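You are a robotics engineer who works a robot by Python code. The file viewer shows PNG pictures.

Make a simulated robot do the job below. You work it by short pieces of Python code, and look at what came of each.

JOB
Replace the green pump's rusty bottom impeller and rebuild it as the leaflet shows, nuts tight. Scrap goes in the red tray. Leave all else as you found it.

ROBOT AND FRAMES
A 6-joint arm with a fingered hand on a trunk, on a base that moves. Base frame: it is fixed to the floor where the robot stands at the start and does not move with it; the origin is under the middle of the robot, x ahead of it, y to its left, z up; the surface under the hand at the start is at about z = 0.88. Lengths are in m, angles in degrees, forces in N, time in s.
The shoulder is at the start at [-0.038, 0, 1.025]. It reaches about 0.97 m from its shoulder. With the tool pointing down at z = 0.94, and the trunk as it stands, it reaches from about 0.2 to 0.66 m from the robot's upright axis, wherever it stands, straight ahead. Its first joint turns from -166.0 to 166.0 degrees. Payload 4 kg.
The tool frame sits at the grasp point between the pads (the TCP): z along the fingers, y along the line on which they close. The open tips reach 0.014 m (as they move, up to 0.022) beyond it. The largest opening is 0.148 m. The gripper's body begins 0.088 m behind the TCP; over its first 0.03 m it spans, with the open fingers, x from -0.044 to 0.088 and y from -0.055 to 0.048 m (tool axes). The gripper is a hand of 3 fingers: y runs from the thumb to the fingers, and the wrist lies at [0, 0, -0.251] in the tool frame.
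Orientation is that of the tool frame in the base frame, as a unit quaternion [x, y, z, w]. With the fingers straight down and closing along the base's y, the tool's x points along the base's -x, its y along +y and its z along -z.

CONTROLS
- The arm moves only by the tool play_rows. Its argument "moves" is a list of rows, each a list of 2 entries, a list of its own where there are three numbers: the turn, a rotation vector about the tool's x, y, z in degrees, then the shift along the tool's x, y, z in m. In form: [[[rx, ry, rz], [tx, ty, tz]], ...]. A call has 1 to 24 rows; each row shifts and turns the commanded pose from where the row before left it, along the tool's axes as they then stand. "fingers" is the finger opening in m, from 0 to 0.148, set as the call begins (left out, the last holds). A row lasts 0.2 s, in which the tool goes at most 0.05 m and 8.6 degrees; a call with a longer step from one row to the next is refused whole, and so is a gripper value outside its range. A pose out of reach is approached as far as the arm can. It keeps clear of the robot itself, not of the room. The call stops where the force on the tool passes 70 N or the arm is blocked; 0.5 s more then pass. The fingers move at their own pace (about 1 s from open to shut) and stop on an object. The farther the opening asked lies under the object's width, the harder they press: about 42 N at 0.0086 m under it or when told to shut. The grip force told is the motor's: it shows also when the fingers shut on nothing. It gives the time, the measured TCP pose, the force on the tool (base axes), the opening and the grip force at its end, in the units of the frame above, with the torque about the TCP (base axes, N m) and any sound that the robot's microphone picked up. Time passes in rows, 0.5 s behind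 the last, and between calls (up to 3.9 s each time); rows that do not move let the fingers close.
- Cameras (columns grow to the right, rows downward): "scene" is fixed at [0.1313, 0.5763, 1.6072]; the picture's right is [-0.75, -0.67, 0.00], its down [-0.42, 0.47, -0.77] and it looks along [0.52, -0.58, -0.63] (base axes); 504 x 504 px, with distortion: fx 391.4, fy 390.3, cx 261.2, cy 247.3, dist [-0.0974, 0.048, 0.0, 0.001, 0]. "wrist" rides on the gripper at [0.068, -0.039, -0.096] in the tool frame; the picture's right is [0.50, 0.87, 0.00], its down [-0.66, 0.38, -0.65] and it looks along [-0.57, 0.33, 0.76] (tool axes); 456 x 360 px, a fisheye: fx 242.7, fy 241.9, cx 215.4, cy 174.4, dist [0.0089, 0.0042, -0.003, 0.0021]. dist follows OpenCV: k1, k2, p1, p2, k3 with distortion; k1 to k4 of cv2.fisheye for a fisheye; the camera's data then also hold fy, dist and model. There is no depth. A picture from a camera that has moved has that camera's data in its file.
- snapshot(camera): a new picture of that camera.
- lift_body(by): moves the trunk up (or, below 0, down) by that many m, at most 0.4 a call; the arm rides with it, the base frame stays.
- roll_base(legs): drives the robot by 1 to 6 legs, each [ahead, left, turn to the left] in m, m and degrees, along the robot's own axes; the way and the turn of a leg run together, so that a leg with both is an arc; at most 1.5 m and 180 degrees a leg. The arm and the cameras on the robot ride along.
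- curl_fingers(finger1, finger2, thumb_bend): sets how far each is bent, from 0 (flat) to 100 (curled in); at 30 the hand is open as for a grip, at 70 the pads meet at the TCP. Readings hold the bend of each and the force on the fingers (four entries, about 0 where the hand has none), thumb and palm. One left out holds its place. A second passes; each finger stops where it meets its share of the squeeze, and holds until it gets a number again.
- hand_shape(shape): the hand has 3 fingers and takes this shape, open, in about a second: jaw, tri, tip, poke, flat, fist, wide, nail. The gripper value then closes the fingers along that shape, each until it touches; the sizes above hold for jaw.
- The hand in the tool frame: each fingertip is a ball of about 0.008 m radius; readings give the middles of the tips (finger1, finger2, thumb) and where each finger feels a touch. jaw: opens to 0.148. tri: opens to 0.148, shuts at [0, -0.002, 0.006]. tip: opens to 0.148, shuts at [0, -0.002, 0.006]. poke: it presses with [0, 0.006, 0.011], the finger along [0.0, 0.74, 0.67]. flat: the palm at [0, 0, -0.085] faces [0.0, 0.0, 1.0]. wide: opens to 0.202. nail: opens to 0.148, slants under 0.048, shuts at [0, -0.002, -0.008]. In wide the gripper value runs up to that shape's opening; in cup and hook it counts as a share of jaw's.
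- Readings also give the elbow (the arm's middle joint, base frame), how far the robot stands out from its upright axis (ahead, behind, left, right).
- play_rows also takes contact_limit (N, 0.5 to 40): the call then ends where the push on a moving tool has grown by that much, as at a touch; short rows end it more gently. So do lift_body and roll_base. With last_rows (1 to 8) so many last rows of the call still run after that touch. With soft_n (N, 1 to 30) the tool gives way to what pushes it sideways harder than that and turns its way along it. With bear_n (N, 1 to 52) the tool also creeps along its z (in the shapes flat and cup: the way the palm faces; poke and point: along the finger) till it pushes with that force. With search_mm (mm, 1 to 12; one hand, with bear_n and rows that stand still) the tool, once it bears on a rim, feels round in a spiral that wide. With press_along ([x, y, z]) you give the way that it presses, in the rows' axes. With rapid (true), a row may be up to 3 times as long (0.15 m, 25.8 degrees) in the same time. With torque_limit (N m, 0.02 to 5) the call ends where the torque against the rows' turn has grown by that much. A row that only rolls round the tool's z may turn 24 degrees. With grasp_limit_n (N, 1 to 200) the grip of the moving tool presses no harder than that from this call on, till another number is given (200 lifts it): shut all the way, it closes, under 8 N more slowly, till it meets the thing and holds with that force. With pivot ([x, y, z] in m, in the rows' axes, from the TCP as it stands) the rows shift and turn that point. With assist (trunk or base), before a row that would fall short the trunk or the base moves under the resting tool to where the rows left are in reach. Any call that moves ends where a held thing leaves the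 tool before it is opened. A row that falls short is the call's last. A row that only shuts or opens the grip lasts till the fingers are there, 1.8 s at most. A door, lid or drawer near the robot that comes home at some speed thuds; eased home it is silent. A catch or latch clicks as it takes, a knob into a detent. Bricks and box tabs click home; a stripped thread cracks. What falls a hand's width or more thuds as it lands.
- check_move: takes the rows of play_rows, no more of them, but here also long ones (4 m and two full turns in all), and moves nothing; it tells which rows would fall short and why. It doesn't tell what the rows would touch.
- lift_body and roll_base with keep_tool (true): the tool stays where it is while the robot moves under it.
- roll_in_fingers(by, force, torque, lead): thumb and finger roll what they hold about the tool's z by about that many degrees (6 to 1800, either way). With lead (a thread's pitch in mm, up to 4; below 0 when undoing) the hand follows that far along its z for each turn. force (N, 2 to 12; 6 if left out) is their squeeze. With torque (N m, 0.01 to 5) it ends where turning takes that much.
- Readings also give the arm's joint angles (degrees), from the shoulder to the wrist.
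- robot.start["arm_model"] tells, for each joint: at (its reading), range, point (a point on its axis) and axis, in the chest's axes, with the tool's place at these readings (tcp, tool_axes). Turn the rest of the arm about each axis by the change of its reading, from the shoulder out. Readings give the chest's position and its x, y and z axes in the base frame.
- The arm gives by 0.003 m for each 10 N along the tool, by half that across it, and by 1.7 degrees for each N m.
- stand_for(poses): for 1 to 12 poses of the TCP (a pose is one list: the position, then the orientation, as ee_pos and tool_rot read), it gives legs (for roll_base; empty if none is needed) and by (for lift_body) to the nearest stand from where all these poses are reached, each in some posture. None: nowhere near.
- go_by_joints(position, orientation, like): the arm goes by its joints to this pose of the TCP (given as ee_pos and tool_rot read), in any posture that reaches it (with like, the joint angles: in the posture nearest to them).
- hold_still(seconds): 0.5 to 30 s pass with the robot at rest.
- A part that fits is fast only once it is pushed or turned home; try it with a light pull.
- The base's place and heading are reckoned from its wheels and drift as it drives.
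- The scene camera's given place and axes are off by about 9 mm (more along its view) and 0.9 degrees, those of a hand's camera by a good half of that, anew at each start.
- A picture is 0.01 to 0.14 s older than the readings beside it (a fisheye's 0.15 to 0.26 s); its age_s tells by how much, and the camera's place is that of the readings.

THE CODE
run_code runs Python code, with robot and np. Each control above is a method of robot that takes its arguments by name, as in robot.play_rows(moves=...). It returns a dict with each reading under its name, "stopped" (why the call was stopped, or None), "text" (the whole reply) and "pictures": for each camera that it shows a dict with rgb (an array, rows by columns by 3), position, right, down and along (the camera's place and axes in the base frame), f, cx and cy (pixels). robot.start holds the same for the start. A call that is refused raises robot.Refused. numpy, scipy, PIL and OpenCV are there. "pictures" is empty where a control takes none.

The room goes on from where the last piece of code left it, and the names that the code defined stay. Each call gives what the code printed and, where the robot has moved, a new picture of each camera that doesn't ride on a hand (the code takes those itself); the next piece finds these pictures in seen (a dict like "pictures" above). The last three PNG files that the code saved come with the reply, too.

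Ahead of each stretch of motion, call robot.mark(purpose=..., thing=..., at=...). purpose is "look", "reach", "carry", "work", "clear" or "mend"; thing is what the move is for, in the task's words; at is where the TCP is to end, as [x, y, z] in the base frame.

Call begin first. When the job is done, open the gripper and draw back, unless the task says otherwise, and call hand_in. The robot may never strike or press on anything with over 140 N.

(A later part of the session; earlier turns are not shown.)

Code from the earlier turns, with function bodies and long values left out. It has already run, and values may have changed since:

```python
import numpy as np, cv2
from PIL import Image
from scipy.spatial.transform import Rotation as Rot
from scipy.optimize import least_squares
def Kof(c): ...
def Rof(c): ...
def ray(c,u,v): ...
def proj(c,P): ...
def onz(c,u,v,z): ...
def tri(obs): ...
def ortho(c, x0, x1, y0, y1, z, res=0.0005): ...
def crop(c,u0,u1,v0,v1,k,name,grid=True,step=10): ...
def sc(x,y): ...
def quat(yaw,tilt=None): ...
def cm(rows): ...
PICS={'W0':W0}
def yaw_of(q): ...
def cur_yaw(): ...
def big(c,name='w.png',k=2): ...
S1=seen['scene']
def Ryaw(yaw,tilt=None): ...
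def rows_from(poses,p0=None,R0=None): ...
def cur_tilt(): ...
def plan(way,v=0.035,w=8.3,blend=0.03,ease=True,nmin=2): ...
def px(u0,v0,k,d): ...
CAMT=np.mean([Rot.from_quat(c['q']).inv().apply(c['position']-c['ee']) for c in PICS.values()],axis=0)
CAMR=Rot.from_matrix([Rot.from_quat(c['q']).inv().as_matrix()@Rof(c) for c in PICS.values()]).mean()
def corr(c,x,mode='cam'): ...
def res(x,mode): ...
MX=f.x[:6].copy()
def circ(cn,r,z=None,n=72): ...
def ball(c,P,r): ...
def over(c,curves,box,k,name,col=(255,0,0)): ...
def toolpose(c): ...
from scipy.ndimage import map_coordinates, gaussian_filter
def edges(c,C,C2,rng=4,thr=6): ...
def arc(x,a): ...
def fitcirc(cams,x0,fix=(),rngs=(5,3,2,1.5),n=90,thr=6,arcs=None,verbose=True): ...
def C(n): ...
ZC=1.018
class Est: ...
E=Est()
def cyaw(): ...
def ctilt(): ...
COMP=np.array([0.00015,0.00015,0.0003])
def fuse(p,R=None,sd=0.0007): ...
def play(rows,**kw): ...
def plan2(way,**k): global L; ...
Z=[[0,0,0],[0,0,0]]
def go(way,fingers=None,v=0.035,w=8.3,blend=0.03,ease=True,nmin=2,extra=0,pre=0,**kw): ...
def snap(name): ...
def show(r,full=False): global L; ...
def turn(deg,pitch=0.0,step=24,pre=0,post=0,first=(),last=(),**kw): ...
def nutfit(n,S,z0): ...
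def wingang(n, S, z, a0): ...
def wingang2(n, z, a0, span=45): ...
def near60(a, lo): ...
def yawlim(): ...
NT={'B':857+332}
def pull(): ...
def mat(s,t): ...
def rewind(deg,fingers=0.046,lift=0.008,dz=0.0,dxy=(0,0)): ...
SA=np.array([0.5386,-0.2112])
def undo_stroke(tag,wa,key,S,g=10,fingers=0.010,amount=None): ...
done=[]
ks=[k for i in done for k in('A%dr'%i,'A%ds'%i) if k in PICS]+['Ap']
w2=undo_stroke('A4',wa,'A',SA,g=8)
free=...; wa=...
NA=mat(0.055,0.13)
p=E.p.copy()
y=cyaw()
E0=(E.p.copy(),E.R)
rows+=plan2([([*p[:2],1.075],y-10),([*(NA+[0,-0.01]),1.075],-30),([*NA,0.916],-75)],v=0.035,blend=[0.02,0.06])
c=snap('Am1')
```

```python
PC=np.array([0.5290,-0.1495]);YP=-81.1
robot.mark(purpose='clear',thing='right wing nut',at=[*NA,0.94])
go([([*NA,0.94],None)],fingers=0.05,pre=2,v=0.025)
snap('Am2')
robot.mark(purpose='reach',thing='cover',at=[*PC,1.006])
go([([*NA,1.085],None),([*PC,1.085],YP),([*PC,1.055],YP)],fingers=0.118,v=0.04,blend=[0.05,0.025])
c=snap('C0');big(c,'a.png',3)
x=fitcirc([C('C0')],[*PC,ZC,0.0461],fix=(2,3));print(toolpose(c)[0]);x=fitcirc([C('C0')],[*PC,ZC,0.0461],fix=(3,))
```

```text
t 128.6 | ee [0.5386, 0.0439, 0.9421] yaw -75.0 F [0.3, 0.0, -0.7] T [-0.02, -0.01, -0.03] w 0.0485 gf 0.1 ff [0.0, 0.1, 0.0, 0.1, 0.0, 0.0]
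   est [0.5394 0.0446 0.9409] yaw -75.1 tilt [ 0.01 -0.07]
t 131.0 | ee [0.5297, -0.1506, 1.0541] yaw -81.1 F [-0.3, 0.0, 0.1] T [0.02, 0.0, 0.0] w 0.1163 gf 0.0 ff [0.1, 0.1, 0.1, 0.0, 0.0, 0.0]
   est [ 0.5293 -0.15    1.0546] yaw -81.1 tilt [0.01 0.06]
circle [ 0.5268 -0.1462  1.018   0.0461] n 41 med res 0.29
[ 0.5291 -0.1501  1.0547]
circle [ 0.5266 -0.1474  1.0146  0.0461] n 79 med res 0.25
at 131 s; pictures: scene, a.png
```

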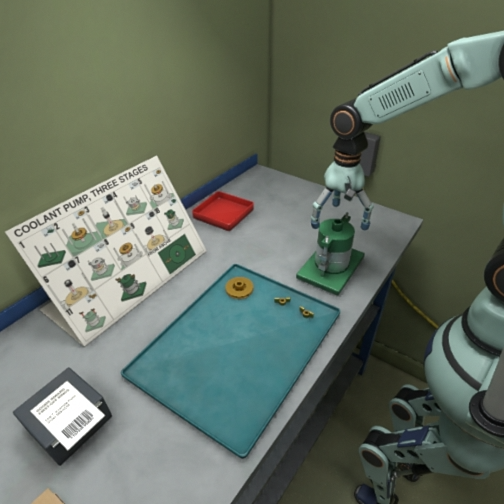

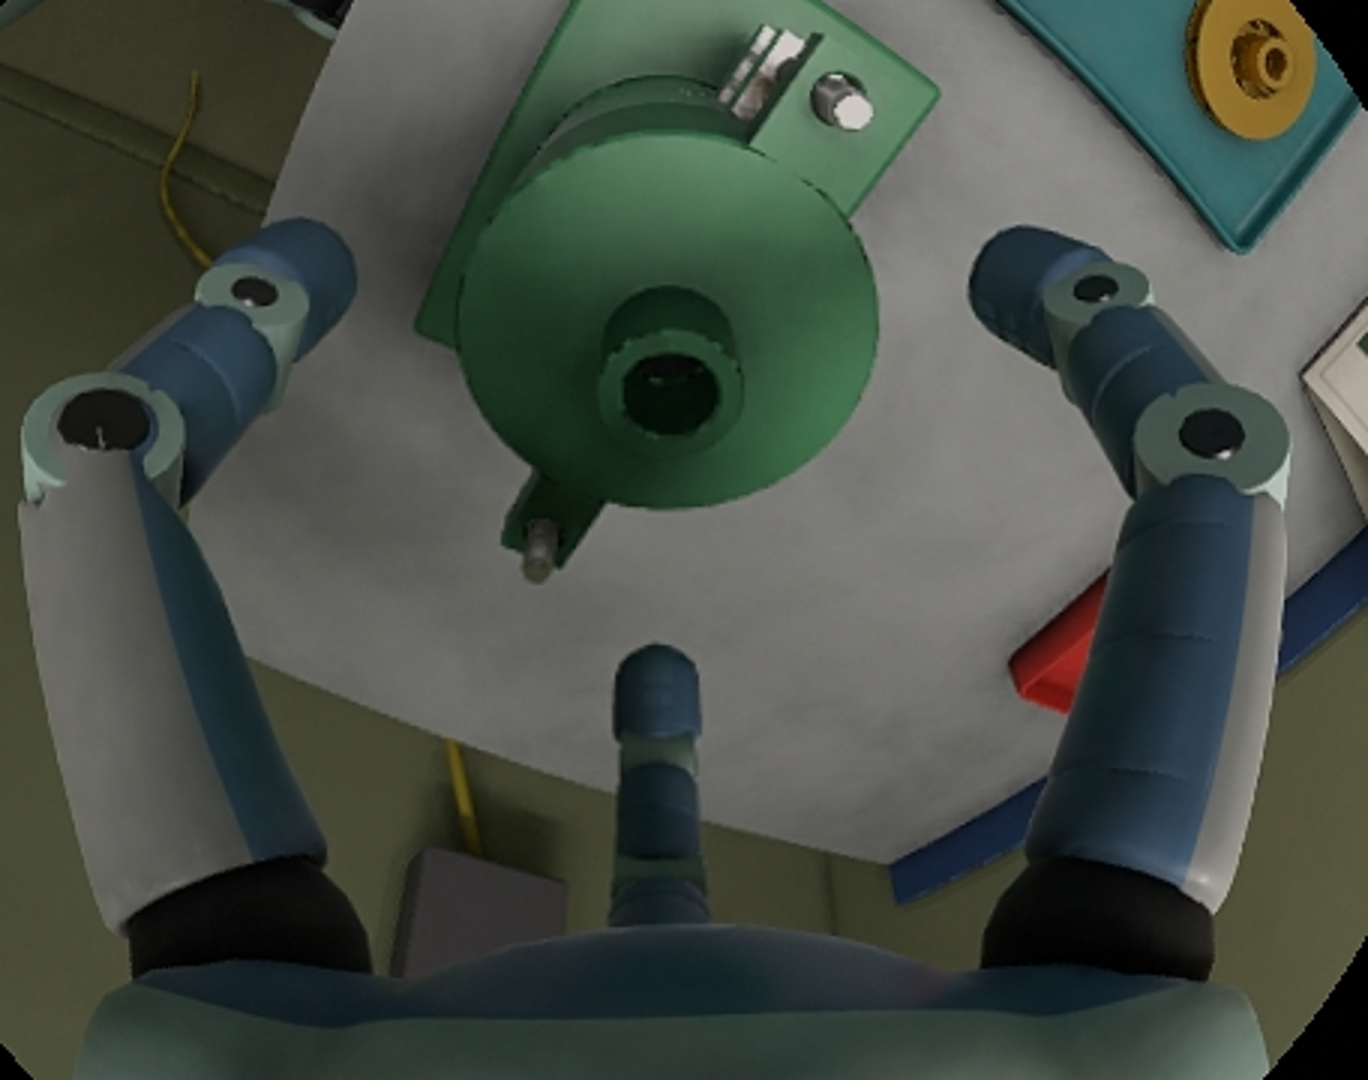

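```python
from scipy.sparse import lil_matrix
def samp(c,uv):
    if 'sm' not in c: c['sm']=gaussian_filter(c['rgb'].astype(float),(.6,.6,0))
    return np.stack([map_coordinates(c['sm'][...,k],[uv[:,1],uv[:,0]],order=1,mode='nearest') for k in range(3)],-1)
def isgreen(p): return (p[:,1]>1.28*p[:,0])&(p[:,1]>1.18*p[:,2])&(p[:,1]>14)
def isgrey(p): return (np.ptp(p,axis=1)<0.13*p.mean(1))&(p.mean(1)>55)
def isolive(p): return (p[:,2]<0.85*p[:,1])&(p[:,0]>0.85*p[:,1])&(p[:,0]<1.2*p[:,1])
G0=dict(cx=.5294,cy=-.1496,zc=1.018,rc=.0461,zb=1.039,rb=.0092,ax=.5385,ay=-.2113,bx=.5191,by=-.0878,zs=1.030,px=.5285,py=-.1496,pa=np.radians(8.9),hl=.09,hw=.06,zp=.901,
        tx=.37,ta=np.radians(6.9),zt=.882,ry=-.55,ra=np.radians(6.9))
GK=list(G0)
def curve(name,g,t):
    if name=='cov': return arc([g['cx'],g['cy'],g['zc'],g['rc']],t)
    if name=='boss': return arc([g['cx'],g['cy'],g['zb'],g['rb']],t)
    if name=='A': return arc([g['ax'],g['ay'],g['zs'],.003],t)
    if name=='B': return arc([g['bx'],g['by'],g['zs'],.003],t)
    if name[0]=='p':
        k=int(name[1]);a=g['pa']+k*np.pi/2;n=np.array([np.cos(a),np.sin(a)]);d=np.array([-n[1],n[0]]);h,l=(g['hw'],g['hl']) if k%2==0 else (g['hl'],g['hw'])
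        return np.c_[np.array([g['px'],g['py']])+h*n+np.outer(t*l,d),np.full(len(t),g['zp'])]
    if name=='tf': return np.c_[np.array([g['tx'],0])+np.outer(-t,[-np.sin(g['ta']),np.cos(g['ta'])]),np.full(len(t),g['zt'])]
    if name=='tr': return np.c_[np.array([.6,g['ry']])+np.outer(t,[np.cos(g['ra']),np.sin(g['ra'])]),np.full(len(t),g['zt'])]
def camof(c,p,R,mx):
    M=(R*CAMR*Rot.from_rotvec(mx[3:6])).as_matrix();d=dict(c);d.update(position=p+R.apply(CAMT+mx[:3]),right=M[:,0],down=M[:,1],along=M[:,2]);return d
def collect(c,g,rg,which):
    out=[]
    for nm in which:
        if nm in('cov',): t=np.linspace(0,2*np.pi,90,endpoint=False)
        elif nm=='boss': t=np.linspace(0,2*np.pi,24,endpoint=False)
        elif nm in 'AB': t=np.linspace(0,2*np.pi,12,endpoint=False)
        elif nm[0]=='p':
            k=int(nm[1]);a=g['pa']+k*np.pi/2;t=np.linspace(-.92,.92,30)
            if (c['position'][:2]-[g['px'],g['py']])@[np.cos(a),np.sin(a)]>(g['hw'] if k%2==0 else g['hl'])-.01: continue
        elif nm=='tf': t=np.linspace(-.5,.5,40)
        elif nm=='tr': t=np.linspace(-.15,.4,30)
        P=curve(nm,g,t);e,n,ok=edges(c,P,curve(nm,g,t+1e-4),rg if nm not in 'AB' else min(rg,2),4)
        ok&=((P-c['position'])@c['along']>0.35*np.linalg.norm(P-c['position'],axis=1))
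        a,b=samp(c,e+2*n),samp(c,e-2*n)   # a: inside
        if nm=='cov': ok&=isgreen(a)&~(b[:,2]>1.05*b[:,1])
        elif nm=='boss': ok&=isgreen(b)&(a.sum(1)<.7*b.sum(1))&(a[:,2]<a[:,1]+4)
        elif nm in 'AB': ok&=isgrey(a)&(a.mean(1)>b.mean(1)+20)
        elif nm[0]=='p': ok&=isgreen(a)&isgrey(b)
        else: ok&=isgrey(a)&isolive(b)
        if ok.sum()>=(6 if nm not in 'AB' else 8): out.append((nm,t[ok],e[ok],n[ok]))
    return out
c=C('C0');t=np.linspace(0,6.28,8);P=curve('cov',G0,t);e,n,ok=edges(c,P,curve('cov',G0,t+1e-4));print('inside check',np.sign(((proj(c,[[.529,-.15,1.018]])-e)*n).sum(1)))
print(onz(C('C0'),296,288,.882),onz(C('C0'),84,220,.882),onz(C('W3'),136,227,.882),onz(C('W3'),150,50,.882),onz(C('W4'),433,163,.882),onz(C('W4'),20,145,.882))
```

```text
inside check [1. 1. 1. 1. 1. 1. 1. 1.]
[ 1.1256 -0.4867  0.882 ] [ 0.4998 -0.5547  0.882 ] [ 0.4352 -0.5624  0.882 ] [ 0.3922 -0.153   0.882 ] [ 0.4287 -0.559   0.882 ] [0.346  0.2485 0.882 ]
at 131 s; pictures: none, as the robot has not moved
```

```python
G=dict(G0);G.update(tx=.374,ta=np.radians(6.1),ry=-.543,ra=np.radians(6.3))
VIEWS=[k for k in('W2','W3','W4','W5','W6','W8','W9','W10','Ws0','Wr0','Wr1','Ws2','B0r','Bl','A0','A0s','A1r','A2r','A3r','A3s','A4r','C0')]
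def prior(c):
    p,R=toolpose(c);Rq=Rot.from_quat(c['q']);Rm=Rot.concatenate([R,Rq]).mean()
    ps=[p,c['ee']]+([c['est']+COMP*c['F']] if 'est' in c else [])
    return np.mean(ps,axis=0),Rm
PR={k:prior(PICS[k]) for k in VIEWS}
nv=len(VIEWS);x=np.r_[MX,[G[k] for k in GK],np.zeros(6*nv)];ng=len(GK)
def unpack(x): return x[:6],dict(zip(GK,x[6:6+ng])),x[6+ng:].reshape(-1,6)
def viewcam(k,mx,d): return camof(PICS[k],PR[k][0]+d[:3],Rot.from_rotvec(d[3:])*PR[k][1],mx)
for it,rg in enumerate((7,5,3,2,1.5)):
    mx,g,D=unpack(x)
    for k in VIEWS: samp(PICS[k],np.zeros((1,2)))
    OB=[collect(viewcam(k,mx,D[i]),g,rg,['cov','boss','p0','p1','p2','p3','tf','tr']+(['A','B'] if it>1 else [])) for i,k in enumerate(VIEWS)]
    def rv(i,mx,g,d):
        c=viewcam(VIEWS[i],mx,d)
        r=np.concatenate([((proj(c,curve(nm,g,t))-e)*n).sum(1) for nm,t,e,n in OB[i]])
        s=[1.5,1,.5,.4,.4][it];r=np.sign(r)*s*np.sqrt(np.log1p((r/s)**2))
        return np.r_[r/0.5,d[:3]/.0007,d[3:]/np.radians(.13)]
    def f(x):
        mx,g,D=unpack(x)
        return np.concatenate([rv(i,mx,g,D[i]) for i in range(nv)]+[mx[:3]/.005,mx[3:]/.015,[(g['zc']-1.018)/.0005],[(g[k]-G0[k])/.03 for k in GK]])
    mx,g,D=unpack(x);sizes=[len(rv(i,mx,g,D[i])) for i in range(nv)];N=len(f(x));Sp=lil_matrix((N,len(x)));Sp[:,:6+ng]=1;o=0
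    for i,sz in enumerate(sizes): Sp[o:o+sz,6+ng+6*i:12+ng+6*i]=1;o+=sz
    from scipy.optimize._numdiff import approx_derivative,group_columns
    grp=group_columns(Sp)
    for j in range(4):
        J=approx_derivative(f,x,method='2-point',abs_step=1e-6,sparsity=(Sp,grp)).toarray();r=f(x);x=x-np.linalg.solve(J.T@J,J.T@r)
    print(it,N,'rms',np.sqrt(np.mean(f(x)**2)),x[:3],np.degrees(x[3:6]))
mx,g,D=unpack(x);sd=np.sqrt(np.diag(np.linalg.inv(J.T@J)))
print('sd',sd[:3],np.degrees(sd[3:6]));print({k:round(float(v),4) for k,v in g.items()})
for i,k in enumerate(VIEWS): print(k,(D[i,:3]*1000).round(1),np.degrees(D[i,3:]).round(2),[(o[0],len(o[1])) for o in OB[i]])
```

```text
0 2431 rms 1.5743128592595665 [-0.0058  0.0011 -0.0034] [ 0.0591 -0.2214 -0.2097]
1 2644 rms 1.2388806171052755 [-0.0055  0.0019 -0.0031] [ 0.0936 -0.4548  0.0043]
2 2648 rms 0.8707602501304079 [-0.0055  0.0022 -0.0029] [ 0.0817 -0.4998  0.0924]
3 2504 rms 0.6964375780019723 [-0.0056  0.0021 -0.0028] [ 0.0811 -0.4848  0.1011]
4 2433 rms 0.6446631557136643 [-0.0055  0.0022 -0.0027] [ 0.0652 -0.4937  0.1091]
sd [0.0003 0.0003 0.0006] [0.0511 0.1082 0.1222]
{'cx': 0.5283, 'cy': -0.1499, 'zc': 1.018, 'rc': 0.045, 'zb': 1.0394, 'rb': 0.009, 'ax': 0.5384, 'ay': -0.211, 'bx': 0.5205, 'by': -0.0885, 'zs': 1.0297, 'px': 0.528, 'py': -0.1504, 'pa': 0.1437, 'hl': 0.0912, 'hw': 0.0612, 'zp': 0.9004, 'tx': 0.3754, 'ta': 0.0943, 'zt': 0.8805, 'ry': -0.5349, 'ra': 0.0972}
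W2 [ 0.9  0.6 -0.1] [-0.02 -0.08 -0.15] [('cov', 87), ('boss', 24), ('p1', 22), ('p3', 28), ('tf', 10), ('tr', 19), ('A', 11)]
W3 [-1.1 -0.9 -1.7] [-0.1   0.06  0.07] [('cov', 82), ('boss', 24), ('p0', 13), ('p3', 8), ('tf', 16), ('tr', 26)]
W4 [ 1.1  0.6 -0.4] [-0.07  0.07  0.29] [('cov', 70), ('p1', 27), ('p3', 10), ('tf', 13)]
W5 [ 0.2 -0.4  0.8] [ 0.01 -0.06 -0.31] [('cov', 58), ('p1', 26), ('p3', 11), ('tf', 13)]
W6 [ 0.2 -0.3 -0.1] [-0.06 -0.12 -0.3 ] [('cov', 54), ('p1', 26), ('p3', 11), ('tf', 13)]
W8 [-0.4  0.6 -0.6] [-0.02 -0.08 -0.04] [('cov', 27), ('boss', 24), ('tr', 10)]
W9 [ 0.4  0.1 -0.8] [-0.17 -0.17 -0.2 ] [('cov', 47), ('boss', 20), ('p0', 7), ('p1', 14), ('tf', 6)]
W10 [3.2 0.5 1.3] [ 0.13 -0.02  0.18] [('cov', 55), ('p1', 11), ('p3', 12), ('B', 12)]
Ws0 [-4.9 -0.5 -1.3] [-0.03 -0.01 -0.19] [('cov', 51), ('boss', 18)]
Wr0 [ 1.   0.1 -0.3] [-0.09 -0.    0.39] [('cov', 60), ('p1', 29), ('p3', 13), ('tf', 15)]
Wr1 [1.6 0.9 1. ] [-0.04  0.    0.24] [('cov', 58), ('p1', 30), ('p3', 12)]
Ws2 [-3.9 -0.7 -0.9] [-0.    0.07 -0.15] [('cov', 52), ('boss', 19)]
B0r [2.5 1.  0.7] [0.15 0.02 0.26] [('cov', 66), ('p1', 26), ('p3', 13)]
Bl [ 0.   0.9 -1.1] [-0.06 -0.13 -0.16] [('cov', 49), ('boss', 22), ('p0', 14), ('p1', 19), ('tf', 9)]
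A0 [-1.   0.8  0.7] [0.24 0.06 0.33] [('cov', 39), ('boss', 24), ('p0', 23), ('p2', 14), ('tf', 17)]
A0s [2.6 1.  0.3] [ 0.08  0.03 -0.13] [('cov', 64), ('p2', 6)]
A1r [ 0.1 -0.7  0.4] [0.14 0.02 0.08] [('cov', 37), ('boss', 23), ('p1', 6), ('tf', 10)]
A2r [ 0.4 -1.1 -0.3] [ 0.08 -0.02  0.08] [('cov', 39), ('boss', 24), ('tf', 13)]
A3r [-0.6 -0.6  1. ] [0.16 0.03 0.19] [('cov', 35), ('boss', 24), ('tf', 11)]
A3s [ 0.2  1.2 -0.9] [-0.16  0.19 -0.28] [('cov', 60), ('p0', 14), ('p2', 12), ('tf', 6)]
A4r [-0.8  0.7 -0.4] [-0.05  0.06 -0.14] [('cov', 41), ('boss', 24), ('p1', 8), ('tf', 10)]
C0 [-0.9 -3.1  2.7] [ 0.27 -0.17 -0.07] [('cov', 85), ('boss', 23), ('p0', 10), ('p1', 12), ('p2', 14), ('tr', 22)]
at 131 s; pictures: none, as the robot has not moved
```

```python
def modelcurves(g):
    t=np.linspace(0,2*np.pi,60)
    return [curve('cov',g,t),curve('boss',g,t[::2]),curve('A',g,t[::4]),curve('B',g,t[::4])]+[curve('p%d'%k,g,np.linspace(-1,1,40)) for k in range(4)]+[curve('tf',g,np.linspace(-.5,.55,80)),curve('tr',g,np.linspace(-.17,.5,60))]
ims=[over(viewcam(k,mx,np.zeros(6)),modelcurves(g),(100,400,0,230),3,None) for k in('W9','Ws0','Ws2','C0')]
Image.fromarray(np.vstack([np.hstack(ims[:2]),np.hstack(ims[2:])])).save('a.png')
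Sn=seen['scene']
a=[crop(s_,285,375,200,305,6,None) for s_ in(S1,Sn)];Image.fromarray(np.hstack(a)).save('b.png')
```

```text
at 131 s; pictures: a.png, b.png
```

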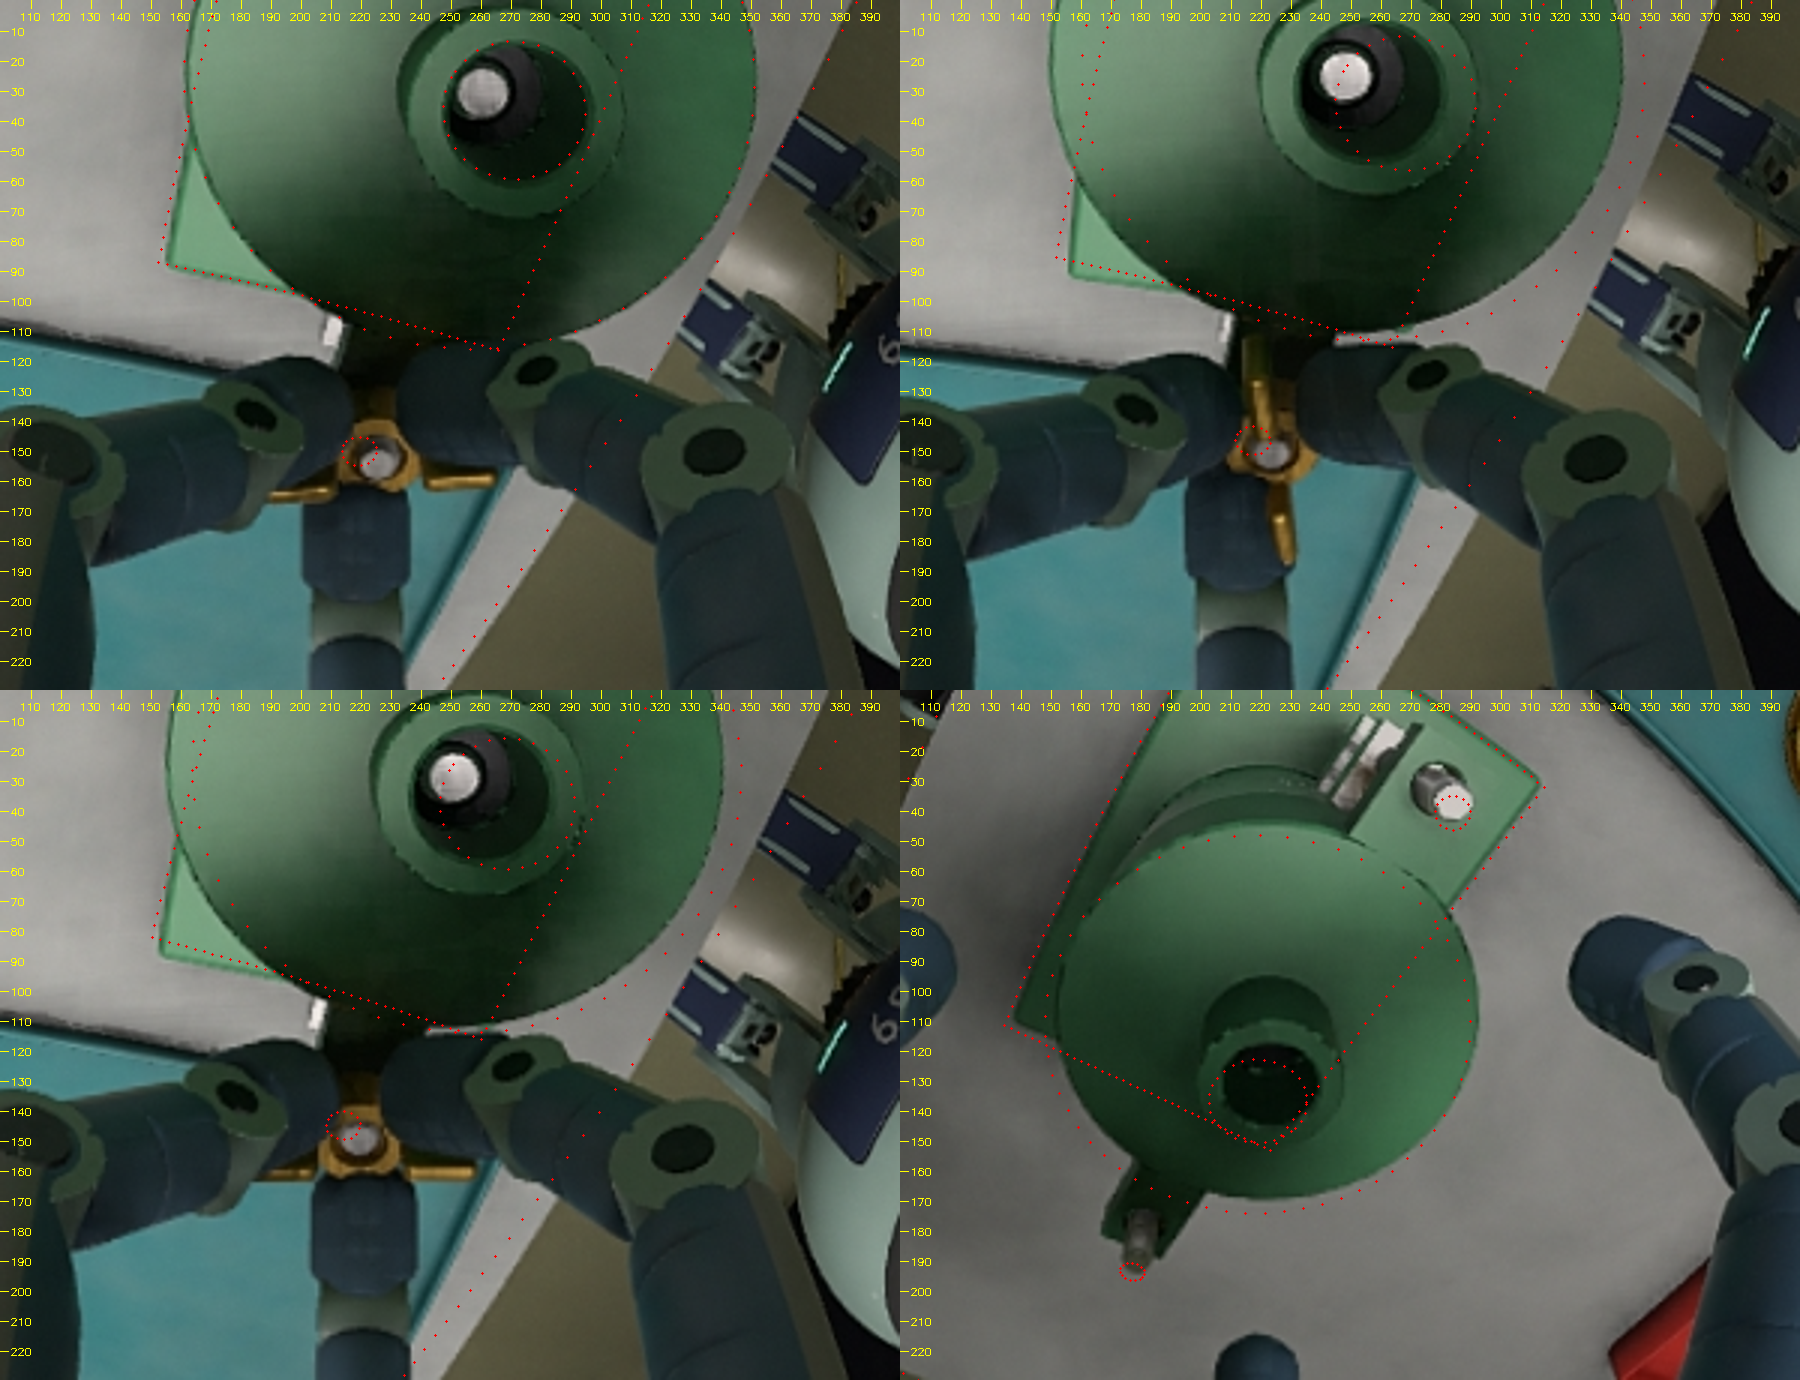

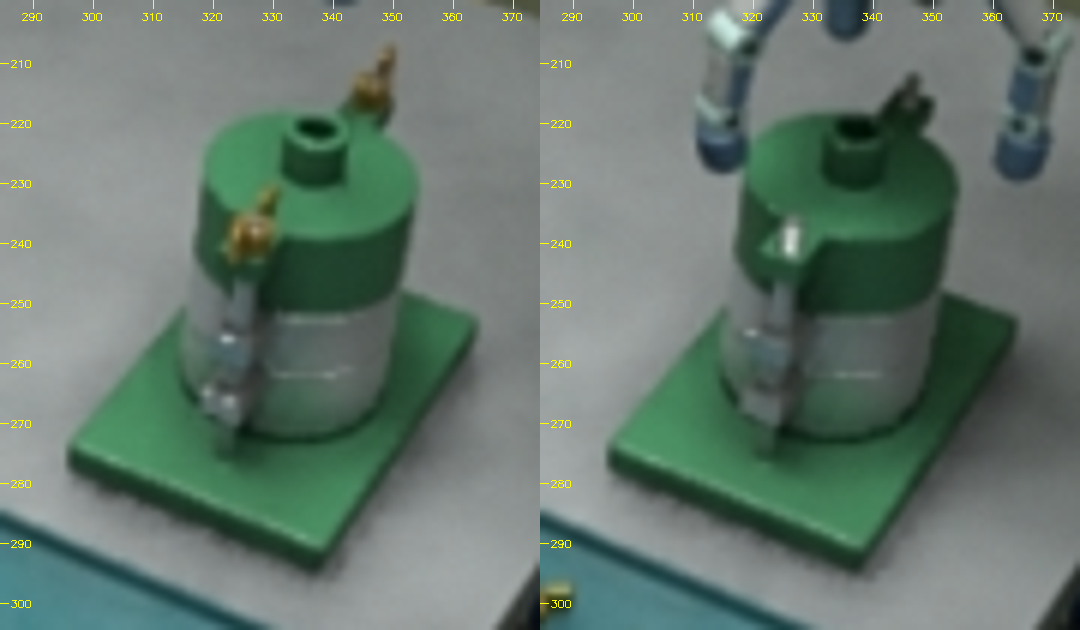

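```python
c1=snap('C0b');c2=snap('C0c')
print(PICS['C0']['age_s'],c1['age_s'],c2['age_s'],PICS['C0']['position'],c1['position'])
print(np.abs(c1['rgb'].astype(int)-PICS['C0']['rgb']).mean(),np.abs(c1['rgb'].astype(int)-c2['rgb']).mean())
d=np.clip(np.abs(c1['rgb'].astype(int)-PICS['C0']['rgb'])*4,0,255).astype(np.uint8)
PR['C0b']=prior(c1)
Image.fromarray(np.hstack([over(viewcam('C0b',mx,np.zeros(6)),modelcurves(g),(100,400,0,230),3,None),crop({'rgb':d},100,400,0,230,3,None)])).save('a.png')
print(robot.snapshot(camera='wrist')['text'],robot.snapshot(camera='wrist')['taken'])
```

```text
0.19 0.19 0.19 [ 0.4806 -0.0899  1.1513] [ 0.4806 -0.0899  1.1513]
8.858341455490578 3.6295869883040934
taken
at 131 s; pictures: a.png
```

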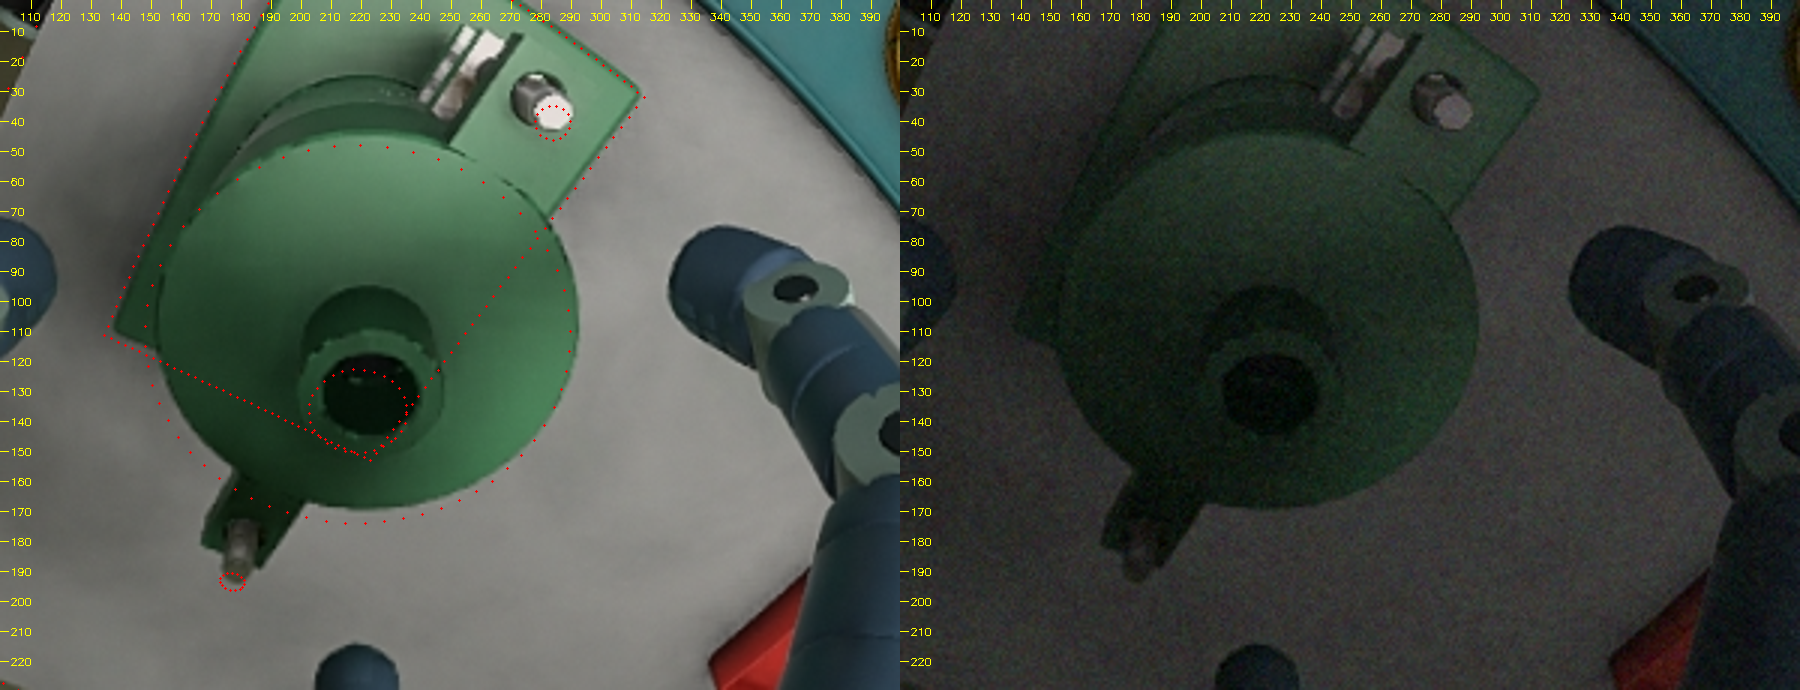

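```python
def hold(t=0.5):
    r=show(robot.hold_still(seconds=t));return r
hold();c1=snap('C0d');PR['C0d']=prior(c1);print(PICS['C0']['position'],c1['position'])
over(viewcam('C0d',mx,np.zeros(6)),modelcurves(g),(100,400,0,230),4,'a.png');
```

```text
t 131.5 | ee [0.5296, -0.1506, 1.0545] yaw -81.1 F [0.2, 0.2, -0.4] T [0.02, 0.03, 0.02] w 0.1163 gf 0.1 ff [0.1, 0.0, 0.0, 0.1, 0.1, 0.0]
   > mean force: [-0.2, -0.33, -0.13]
[ 0.4806 -0.0899  1.1513] [ 0.4803 -0.0898  1.1515]
at 132 s; pictures: scene, a.png
```

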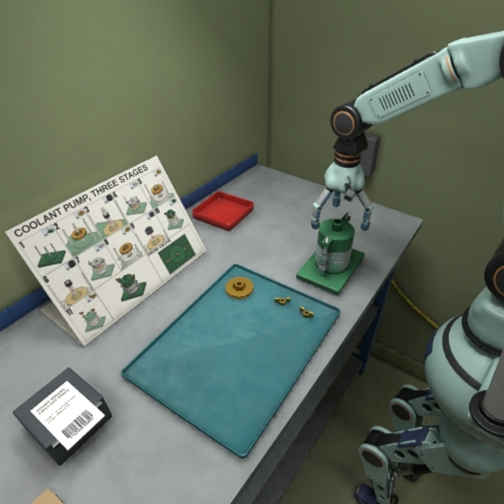

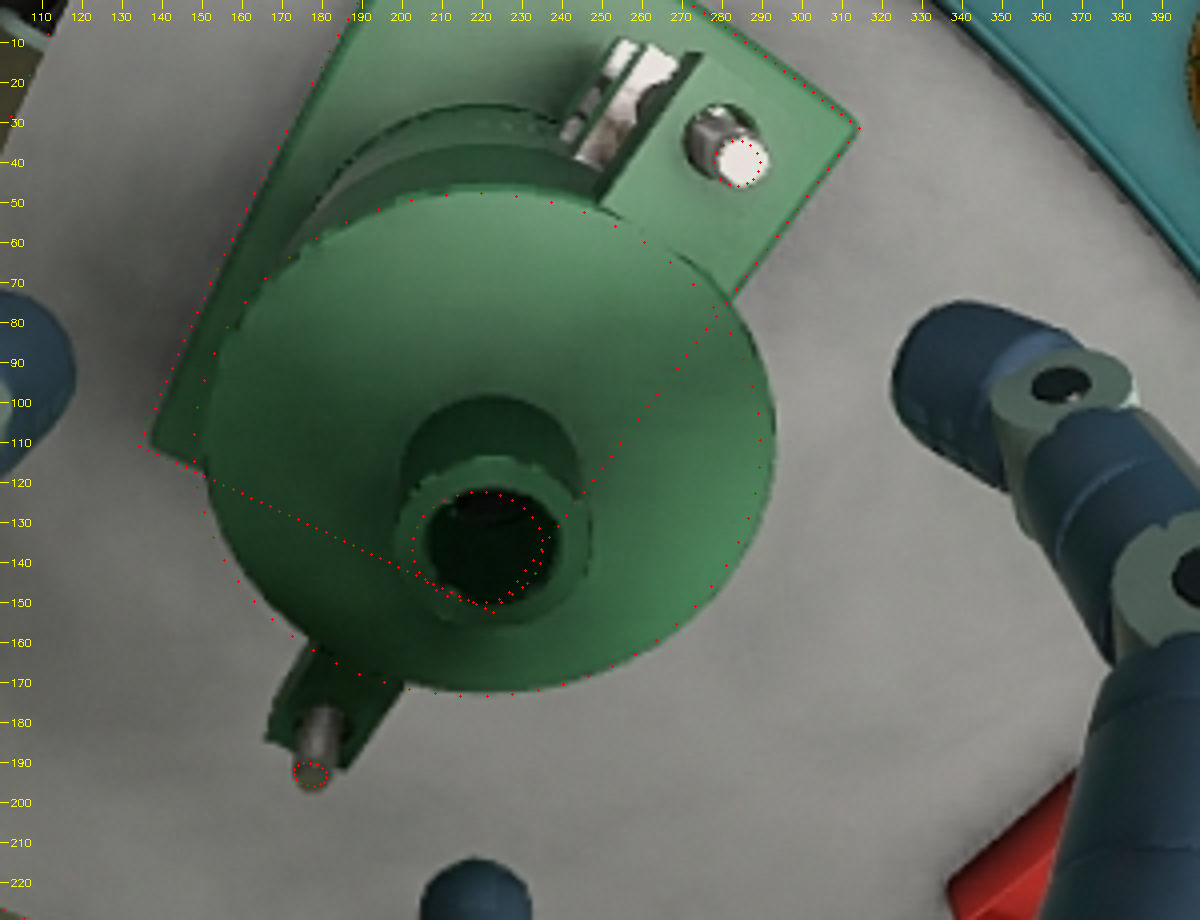

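```python
def sig(k):
    sp=np.array([.0007,.0007,.0007]);sr=np.radians([.13,.13,.13])
    if k in('W3','W4'): sp[:]=.0012;sr[2]=np.radians(1)
    if k in('W5','Bl'): sp[2]=.002
    if k in('W8','W9') or k[:2]=='Ws' or (len(k)==3 and k[2]=='s'): sp[:]=.001;sr[:]=np.radians([.2,.2,3])
    if k=='W10' or k[:2]=='Wr' or (len(k)==3 and k[2]=='r') or k=='A0': sp[2]=.0025;sr[2]=np.radians(2)
    return np.r_[sp,sr]
def BA(views,which,mx0,g0,rgs=(7,5,3,2,1.5),fixg=(),verbose=True):
    for k in views:
        PR[k]=prior(PICS[k]);samp(PICS[k],np.zeros((1,2)))
    nv=len(views);keys=list(g0);ng=len(keys);x=np.r_[mx0,[g0[k] for k in keys],np.concatenate([DD.get(k,np.zeros(6)) for k in views])]
    un=lambda x:(x[:6],dict(zip(keys,x[6:6+ng])),x[6+ng:].reshape(-1,6))
    for it,rg in enumerate(rgs):
        mx,g,D=un(x);OB=[collect(viewcam(k,mx,D[i]),g,rg,[w for w in which(k) if rg<4 or w not in 'AB']) for i,k in enumerate(views)];s=max(.4,rg/5)
        def rv(i,mx,g,d):
            c=viewcam(views[i],mx,d)
            r=np.concatenate([np.zeros(0)]+[((proj(c,curve(nm,g,t))-e)*n).sum(1) for nm,t,e,n in OB[i]]);r=np.sign(r)*s*np.sqrt(np.log1p((r/s)**2))
            return np.r_[r/0.5,d/sig(views[i])]
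        def f(x):
            mx,g,D=un(x)
            return np.concatenate([rv(i,mx,g,D[i]) for i in range(nv)]+[mx[:3]/.005,mx[3:]/.015,[(g['zc']-1.018)/.0005],[(g[k]-g0[k])/(.03 if k not in fixg else 1e-5) for k in keys]])
        sizes=[len(rv(i,mx,g,D[i])) for i in range(nv)];N=len(f(x));Sp=lil_matrix((N,len(x)));Sp[:,:6+ng]=1;o=0
        for i,sz in enumerate(sizes): Sp[o:o+sz,6+ng+6*i:12+ng+6*i]=1;o+=sz
        grp=group_columns(Sp)
        for j in range(4):
            J=approx_derivative(f,x,method='2-point',abs_step=1e-6,sparsity=(Sp,grp)).toarray();r=f(x);x=x-np.linalg.solve(J.T@J,J.T@r)
    mx,g,D=un(x);sd=np.sqrt(np.diag(np.linalg.inv(J.T@J)))
    print(N,'rms',np.sqrt(np.mean(f(x)**2)),mx[:3],np.degrees(mx[3:6]),'sd',sd[:3],np.degrees(sd[3:6]));print({k:round(float(v),4) for k,v in g.items()})
    for i,k in enumerate(views):
        DD[k]=D[i]
        if verbose: print(k,(D[i,:3]*1000).round(1),np.degrees(D[i,3:]).round(2),' '.join('%s:%d'%(o[0],len(o[1])) for o in OB[i]))
    return mx.copy(),g
DD={}
VIEWS=['W2','W3','W4','W5','W6','W7','W8','W9','W10','Ws0','Wr0','Wr1','Ws2','B0r','Bp','Bl','A0','A0s','A1r','A2r','A3r','A3s','Ap','A4r','Ap2','C0d']
allc=lambda k:['cov','boss','p0','p1','p2','p3','tf','tr','A','B']
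mx,g=BA(VIEWS,allc,mx,g,rgs=(9,7,5,5,3,2,1.5))
```

```text
3067 rms 0.5056253592248559 [-0.0064  0.0017 -0.0023] [ 0.0814 -0.3147 -0.0293] sd [0.0004 0.0004 0.0006] [0.0481 0.1111 0.1271]
{'cx': 0.5281, 'cy': -0.1496, 'zc': 1.018, 'rc': 0.045, 'zb': 1.0394, 'rb': 0.009, 'ax': 0.5479, 'ay': -0.2106, 'bx': 0.5205, 'by': -0.0885, 'zs': 1.0172, 'px': 0.5277, 'py': -0.1498, 'pa': 0.155, 'hl': 0.0909, 'hw': 0.061, 'zp': 0.9012, 'tx': 0.3741, 'ta': 0.1054, 'zt': 0.8815, 'ry': -0.5315, 'ra': 0.1033}
W2 [ 0.6  0.4 -0.1] [ 0.07 -0.08 -0.  ] cov:84 boss:24 p1:22 p3:29 tf:10 tr:19 A:12
W3 [-1.4 -0.7 -1.5] [-0.09 -0.02  0.55] cov:82 boss:24 p0:13 p3:8 tf:16 tr:27
W4 [ 0.6  0.4 -0.1] [-0.1   0.1   0.89] cov:69 p1:27 p3:10 tf:12
W5 [ 0.1 -0.6  1.5] [ 0.11 -0.   -0.08] cov:57 p1:26 p3:11 tf:11
W6 [ 0.  -0.6  0.4] [ 0.04 -0.02 -0.05] cov:55 p1:26 p3:11 tf:13
W7 [ 0.1 -0.6  0.1] [ 0.11 -0.03 -0.04] cov:58 p1:26 p3:11 tf:12
W8 [ 0.5  0.9 -0. ] [ 0.15 -0.12 -0.73] cov:29 boss:24 tf:13 tr:9
W9 [ 0.4 -0.1 -0.2] [-0.06  0.05 -0.8 ] cov:49 boss:20 p0:8 p1:12 tf:12
W10 [0.4 0.8 2.3] [-0.18 -0.12  3.95] cov:62 p1:27 p3:12 tf:15
Ws0 [ 0.3  0.3 -0.9] [-0.14 -0.14 -5.69] cov:50 boss:18 p0:6 p1:14 tf:14
Wr0 [ 0.4 -0.1  0.3] [-0.12  0.01  1.05] cov:65 p1:29 p3:13 tf:15
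Wr1 [-0.1  0.6  1.8] [-0.06 -0.08  1.93] cov:60 p1:30 p3:13 tf:15
Ws2 [ 0.   0.1 -0.8] [-0.4   0.18 -4.47] cov:51 boss:20 p0:7 p1:14 tf:11
B0r [0.4 0.7 1.4] [0.07 0.   2.31] cov:65 p1:30 p3:12 tf:16
Bp [-0.2  0.4 -0. ] [-0.09 -0.06 -0.01] cov:51 boss:20 p0:13 p1:16 tf:11
Bl [-0.8  0.5 -0.8] [ 0.04 -0.08  0.03] cov:52 boss:22 p0:14 p1:20 tf:9
A0 [-0.5  0.9  1.3] [0.12 0.05 0.91] cov:42 boss:24 p0:23 p2:13 tf:18
A0s [-0.2  1.1  0. ] [ 0.25 -0.04 -2.7 ] cov:64 p0:14 p2:13 tf:12
A1r [ 0.9 -0.9  0.9] [0.17 0.04 0.55] cov:36 boss:23 p1:6 tf:11
A2r [ 1.1 -1.2  0.3] [ 0.06 -0.01  0.59] cov:39 boss:24 tf:12
A3r [ 0.5 -0.9  1.9] [0.06 0.03 0.79] cov:35 boss:24 tf:11
A3s [-0.4  0.8 -0.2] [-0.17 -0.02 -0.67] cov:57 p0:14 p2:12 tf:14
Ap [-0.6  0.4  0.5] [0.01 0.12 0.  ] cov:62 p0:14 p2:12 tf:14
A4r [-0.3  0.5 -0.1] [0.1  0.02 0.07] cov:41 boss:24 p1:8 tf:10
Ap2 [-0.1  0.3  0.3] [-0.01  0.04  0.04] cov:56 p0:15 p2:12 tf:14
C0d [-1.2 -1.3 -0.2] [ 0.1  -0.04  0.08] cov:83 boss:18 p0:10 p1:12 p2:21 tr:22
at 132 s; pictures: none, as the robot has not moved
```

```python
MX=mx.copy()
def V(k): return viewcam(k,MX,DD.get(k,np.zeros(6))) if k in PR else (PR.__setitem__(k,prior(PICS[k])) or V(k))
sB=fitcirc([V(k) for k in('W3','W4','W5','W6','W7','W10','Wr0','Wr1','C0d')],[.518,-.0878,1.030,.003],rngs=(3,2,1.5,1),n=24)
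sA=fitcirc([V(k) for k in('W2','W3','W4','A0','A1r','A2r','A3r','A4r','C0d')],[.5375,-.2115,1.030,.003],rngs=(3,2,1.5,1),n=24)
print((sA+sB)/2,np.linalg.norm(sA[:2]-sB[:2]),np.degrees(np.arctan2(*(sB-sA)[1::-1])))
g.update(ax=sA[0],ay=sA[1],bx=sB[0],by=sB[1],zs=(sA[2]+sB[2])/2)
tcp=PR['C0d'][0]+DD['C0d'][:3];print('tcp by picture',tcp,'est',E.p)
PC=np.array([.5279,-.1497])
E.p[:2]=(E.p[:2]+2*tcp[:2])/3
r=go([([*PC,1.004],YP)],v=0.018,extra=1);snap('C1')
r=play([Z]*5,fingers=0.0,grasp_limit_n=20);print(r['fingertips']);c=snap('C2');big(c,'a.png',3)
```

```text
circle [ 0.5182 -0.0887  1.0326  0.0028] n 113 med res 0.32
circle [ 0.537  -0.2115  1.0316  0.003 ] n 156 med res 0.28
[ 0.5276 -0.1501  1.0321  0.0029] 0.12420544083296926 98.71517310900502
tcp by picture [ 0.528  -0.1515  1.0545] est [ 0.5292 -0.15    1.0547]
t 132.7 | ee [0.5296, -0.1476, 1.0037] yaw -81.1 F [0.5, 0.0, 0.0] T [-0.03, -0.01, -0.01] w 0.1163 gf 0.1 ff [0.0, 0.0, 0.1, 0.1, 0.0, 0.0]
   est [ 0.5284 -0.149   1.0039] yaw -81.1 tilt [-0.03 -0.07]
t 135.7 | ee [0.5296, -0.1479, 1.0024] yaw -81.2 F [1.0, 0.9, 0.3] T [0.04, 0.02, -0.09] w 0.0855 gf 20.0 ff [16.8, 17.6, 0.0, 0.0, 15.4, 0.1]
   > mean force: [0.59, 0.22, -0.06]
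   > touch: [[0.0376, 0.0211, 0.0062], [-0.0385, 0.0219, 0.0066], [-0.0004, -0.0487, 0.0063]]
   est [ 0.5288 -0.1488  1.0035] yaw -81.1 tilt [-0.05 -0.13]
[[0.0423, 0.0242, 0.0064], [-0.0432, 0.0236, 0.0067], [-0.0003, -0.0531, 0.0058]]
at 136 s; pictures: scene, a.png
```

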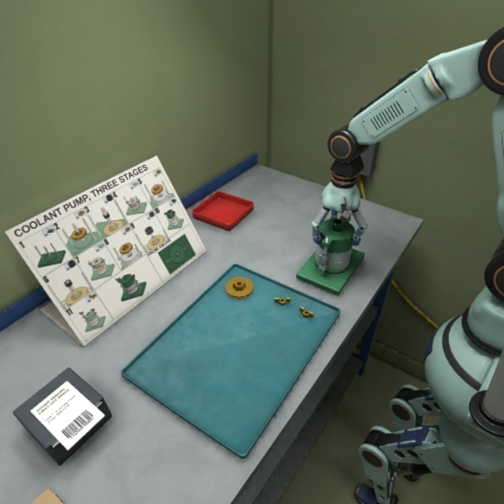

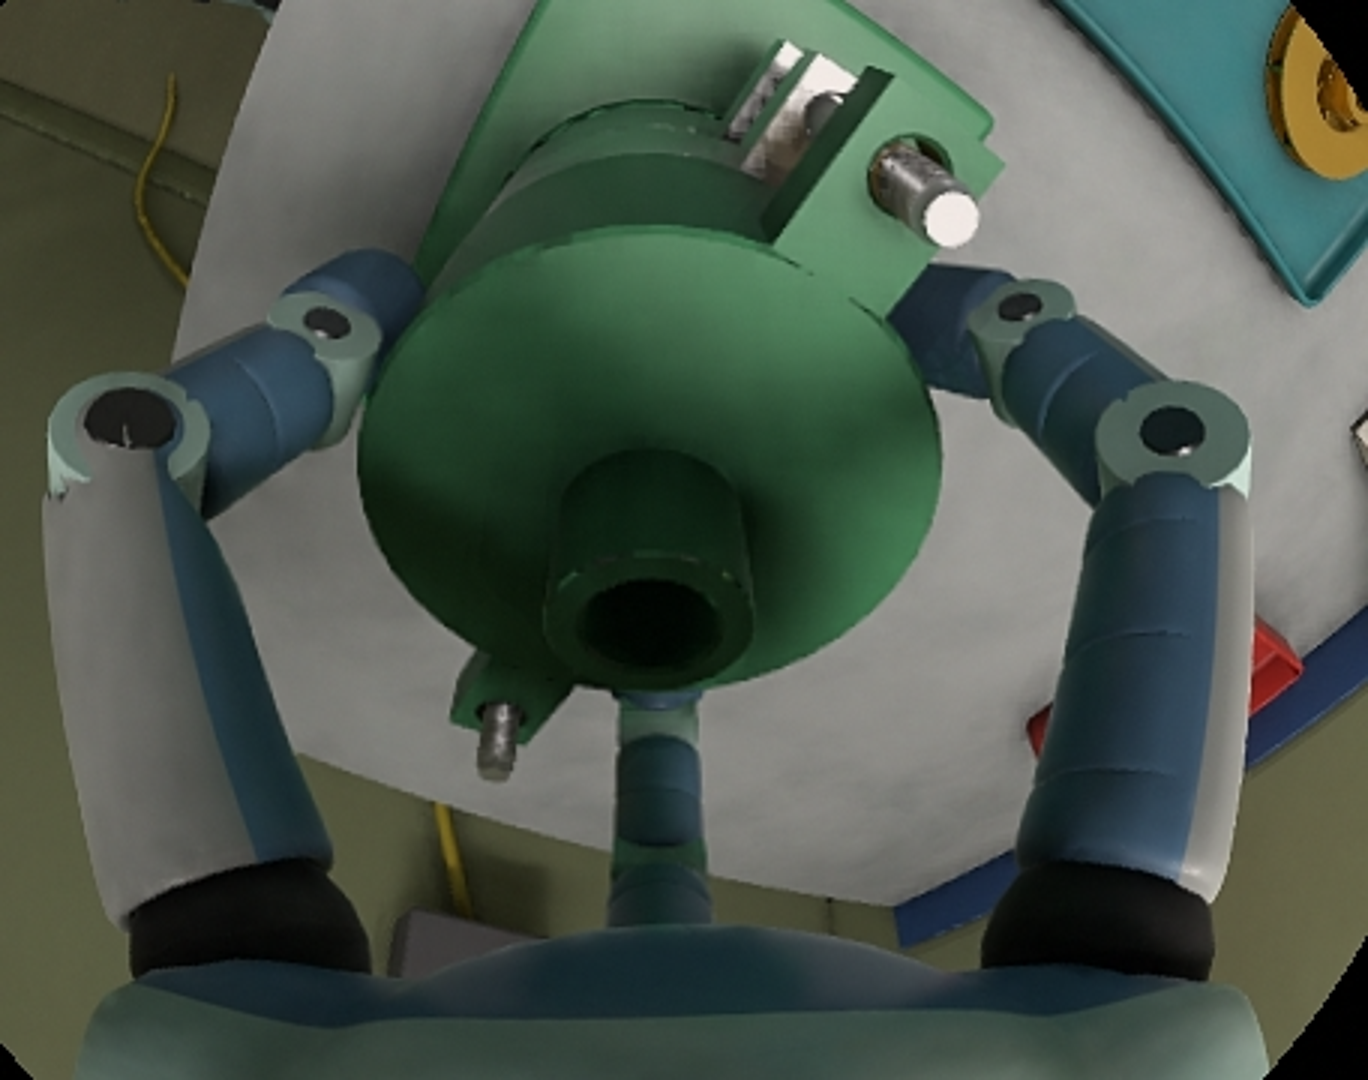

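```python
def locate(k,which=('p0','p1','p2','p3','tf','tr'),rgs=(6,4,2,1.5),verbose=True,sp=.0015):
    """pose of one view against the fixed model"""
    PR[k]=prior(PICS[k]);samp(PICS[k],np.zeros((1,2)));d=np.zeros(6);sg=np.r_[[sp]*3,np.radians([.13,.13,.13])]
    for rg in rgs:
        ob=collect(viewcam(k,MX,d),g,rg,[w for w in which if rg<4.5 or w not in 'AB']);s=max(.4,rg/5)
        def f(d):
            c=viewcam(k,MX,d);r=np.concatenate([np.zeros(0)]+[((proj(c,curve(nm,g,t))-e)*n).sum(1) for nm,t,e,n in ob]);return np.r_[np.sign(r)*s*np.sqrt(np.log1p((r/s)**2))/.5,d/sg]
        S=least_squares(f,d,x_scale=sg);d=S.x
    DD[k]=d;sd=np.sqrt(np.diag(np.linalg.inv(S.jac.T@S.jac)))
    if verbose: print(k,'TCP by picture',PR[k][0]+d[:3],'sd',sd[:3],'d',(d[:3]*1000).round(1),np.degrees(d[3:]).round(2),' '.join('%s:%d'%(o[0],len(o[1])) for o in ob))
    return PR[k][0]+d[:3]
for k in('C0d','C1','C2'): locate(k,allc(k))
robot.mark(purpose='carry',thing='cover',at=[*mat(0.315,0.075),0.915])
r=go([([*E.p[:2],1.024],None)],v=0.005,contact_limit=14,extra=2)
c=snap('C3');locate('C3',('p0','p1','p2','p3','tf','tr'));big(c,'a.png',3)
```

```text
C0d TCP by picture [ 0.5281 -0.1516  1.0544] sd [0.0001 0.0001 0.0001] d [-1.2 -1.3 -0.2] [ 0.1  -0.04  0.08] cov:85 boss:18 p0:10 p1:12 p2:21 tr:22
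C1 TCP by picture [ 0.5297 -0.1484  1.0048] sd [0.     0.0001 0.0001] d [0.6 0.1 1.1] [ 0.08  0.18 -0.  ] cov:76 boss:22 p1:12 p2:17 tr:20
C2 TCP by picture [ 0.5297 -0.1477  1.0039] sd [0.0001 0.0001 0.0001] d [0.1 0.1 0.7] [ 0.03  0.05 -0.03] cov:60 boss:19 p1:13 p2:12 tf:6 tr:19
t 137.5 | ee [0.5292, -0.1493, 1.0241] yaw -81.3 F [0.3, 0.7, -5.7] T [-0.01, 0.02, -0.09] w 0.0856 gf 20.1 ff [17.8, 18.7, 0.0, 0.1, 15.1, 0.0]
   > mean force: [1.2, 0.89, -6.39]
   > touch: [[0.0386, 0.0217, 0.0061], [-0.0393, 0.0221, 0.0054], [-0.0009, -0.0479, 0.0055]]
   est [ 0.529  -0.1488  1.0242] yaw -81.2 tilt [-0.01 -0.06]
C3 TCP by picture [ 0.529  -0.1492  1.0239] sd [0.0003 0.0004 0.0007] d [-0.5 -0.2  0.7] [-0.    0.02 -0.05] p1:12 p2:13 tf:6 tr:20
at 138 s; pictures: scene, a.png
```

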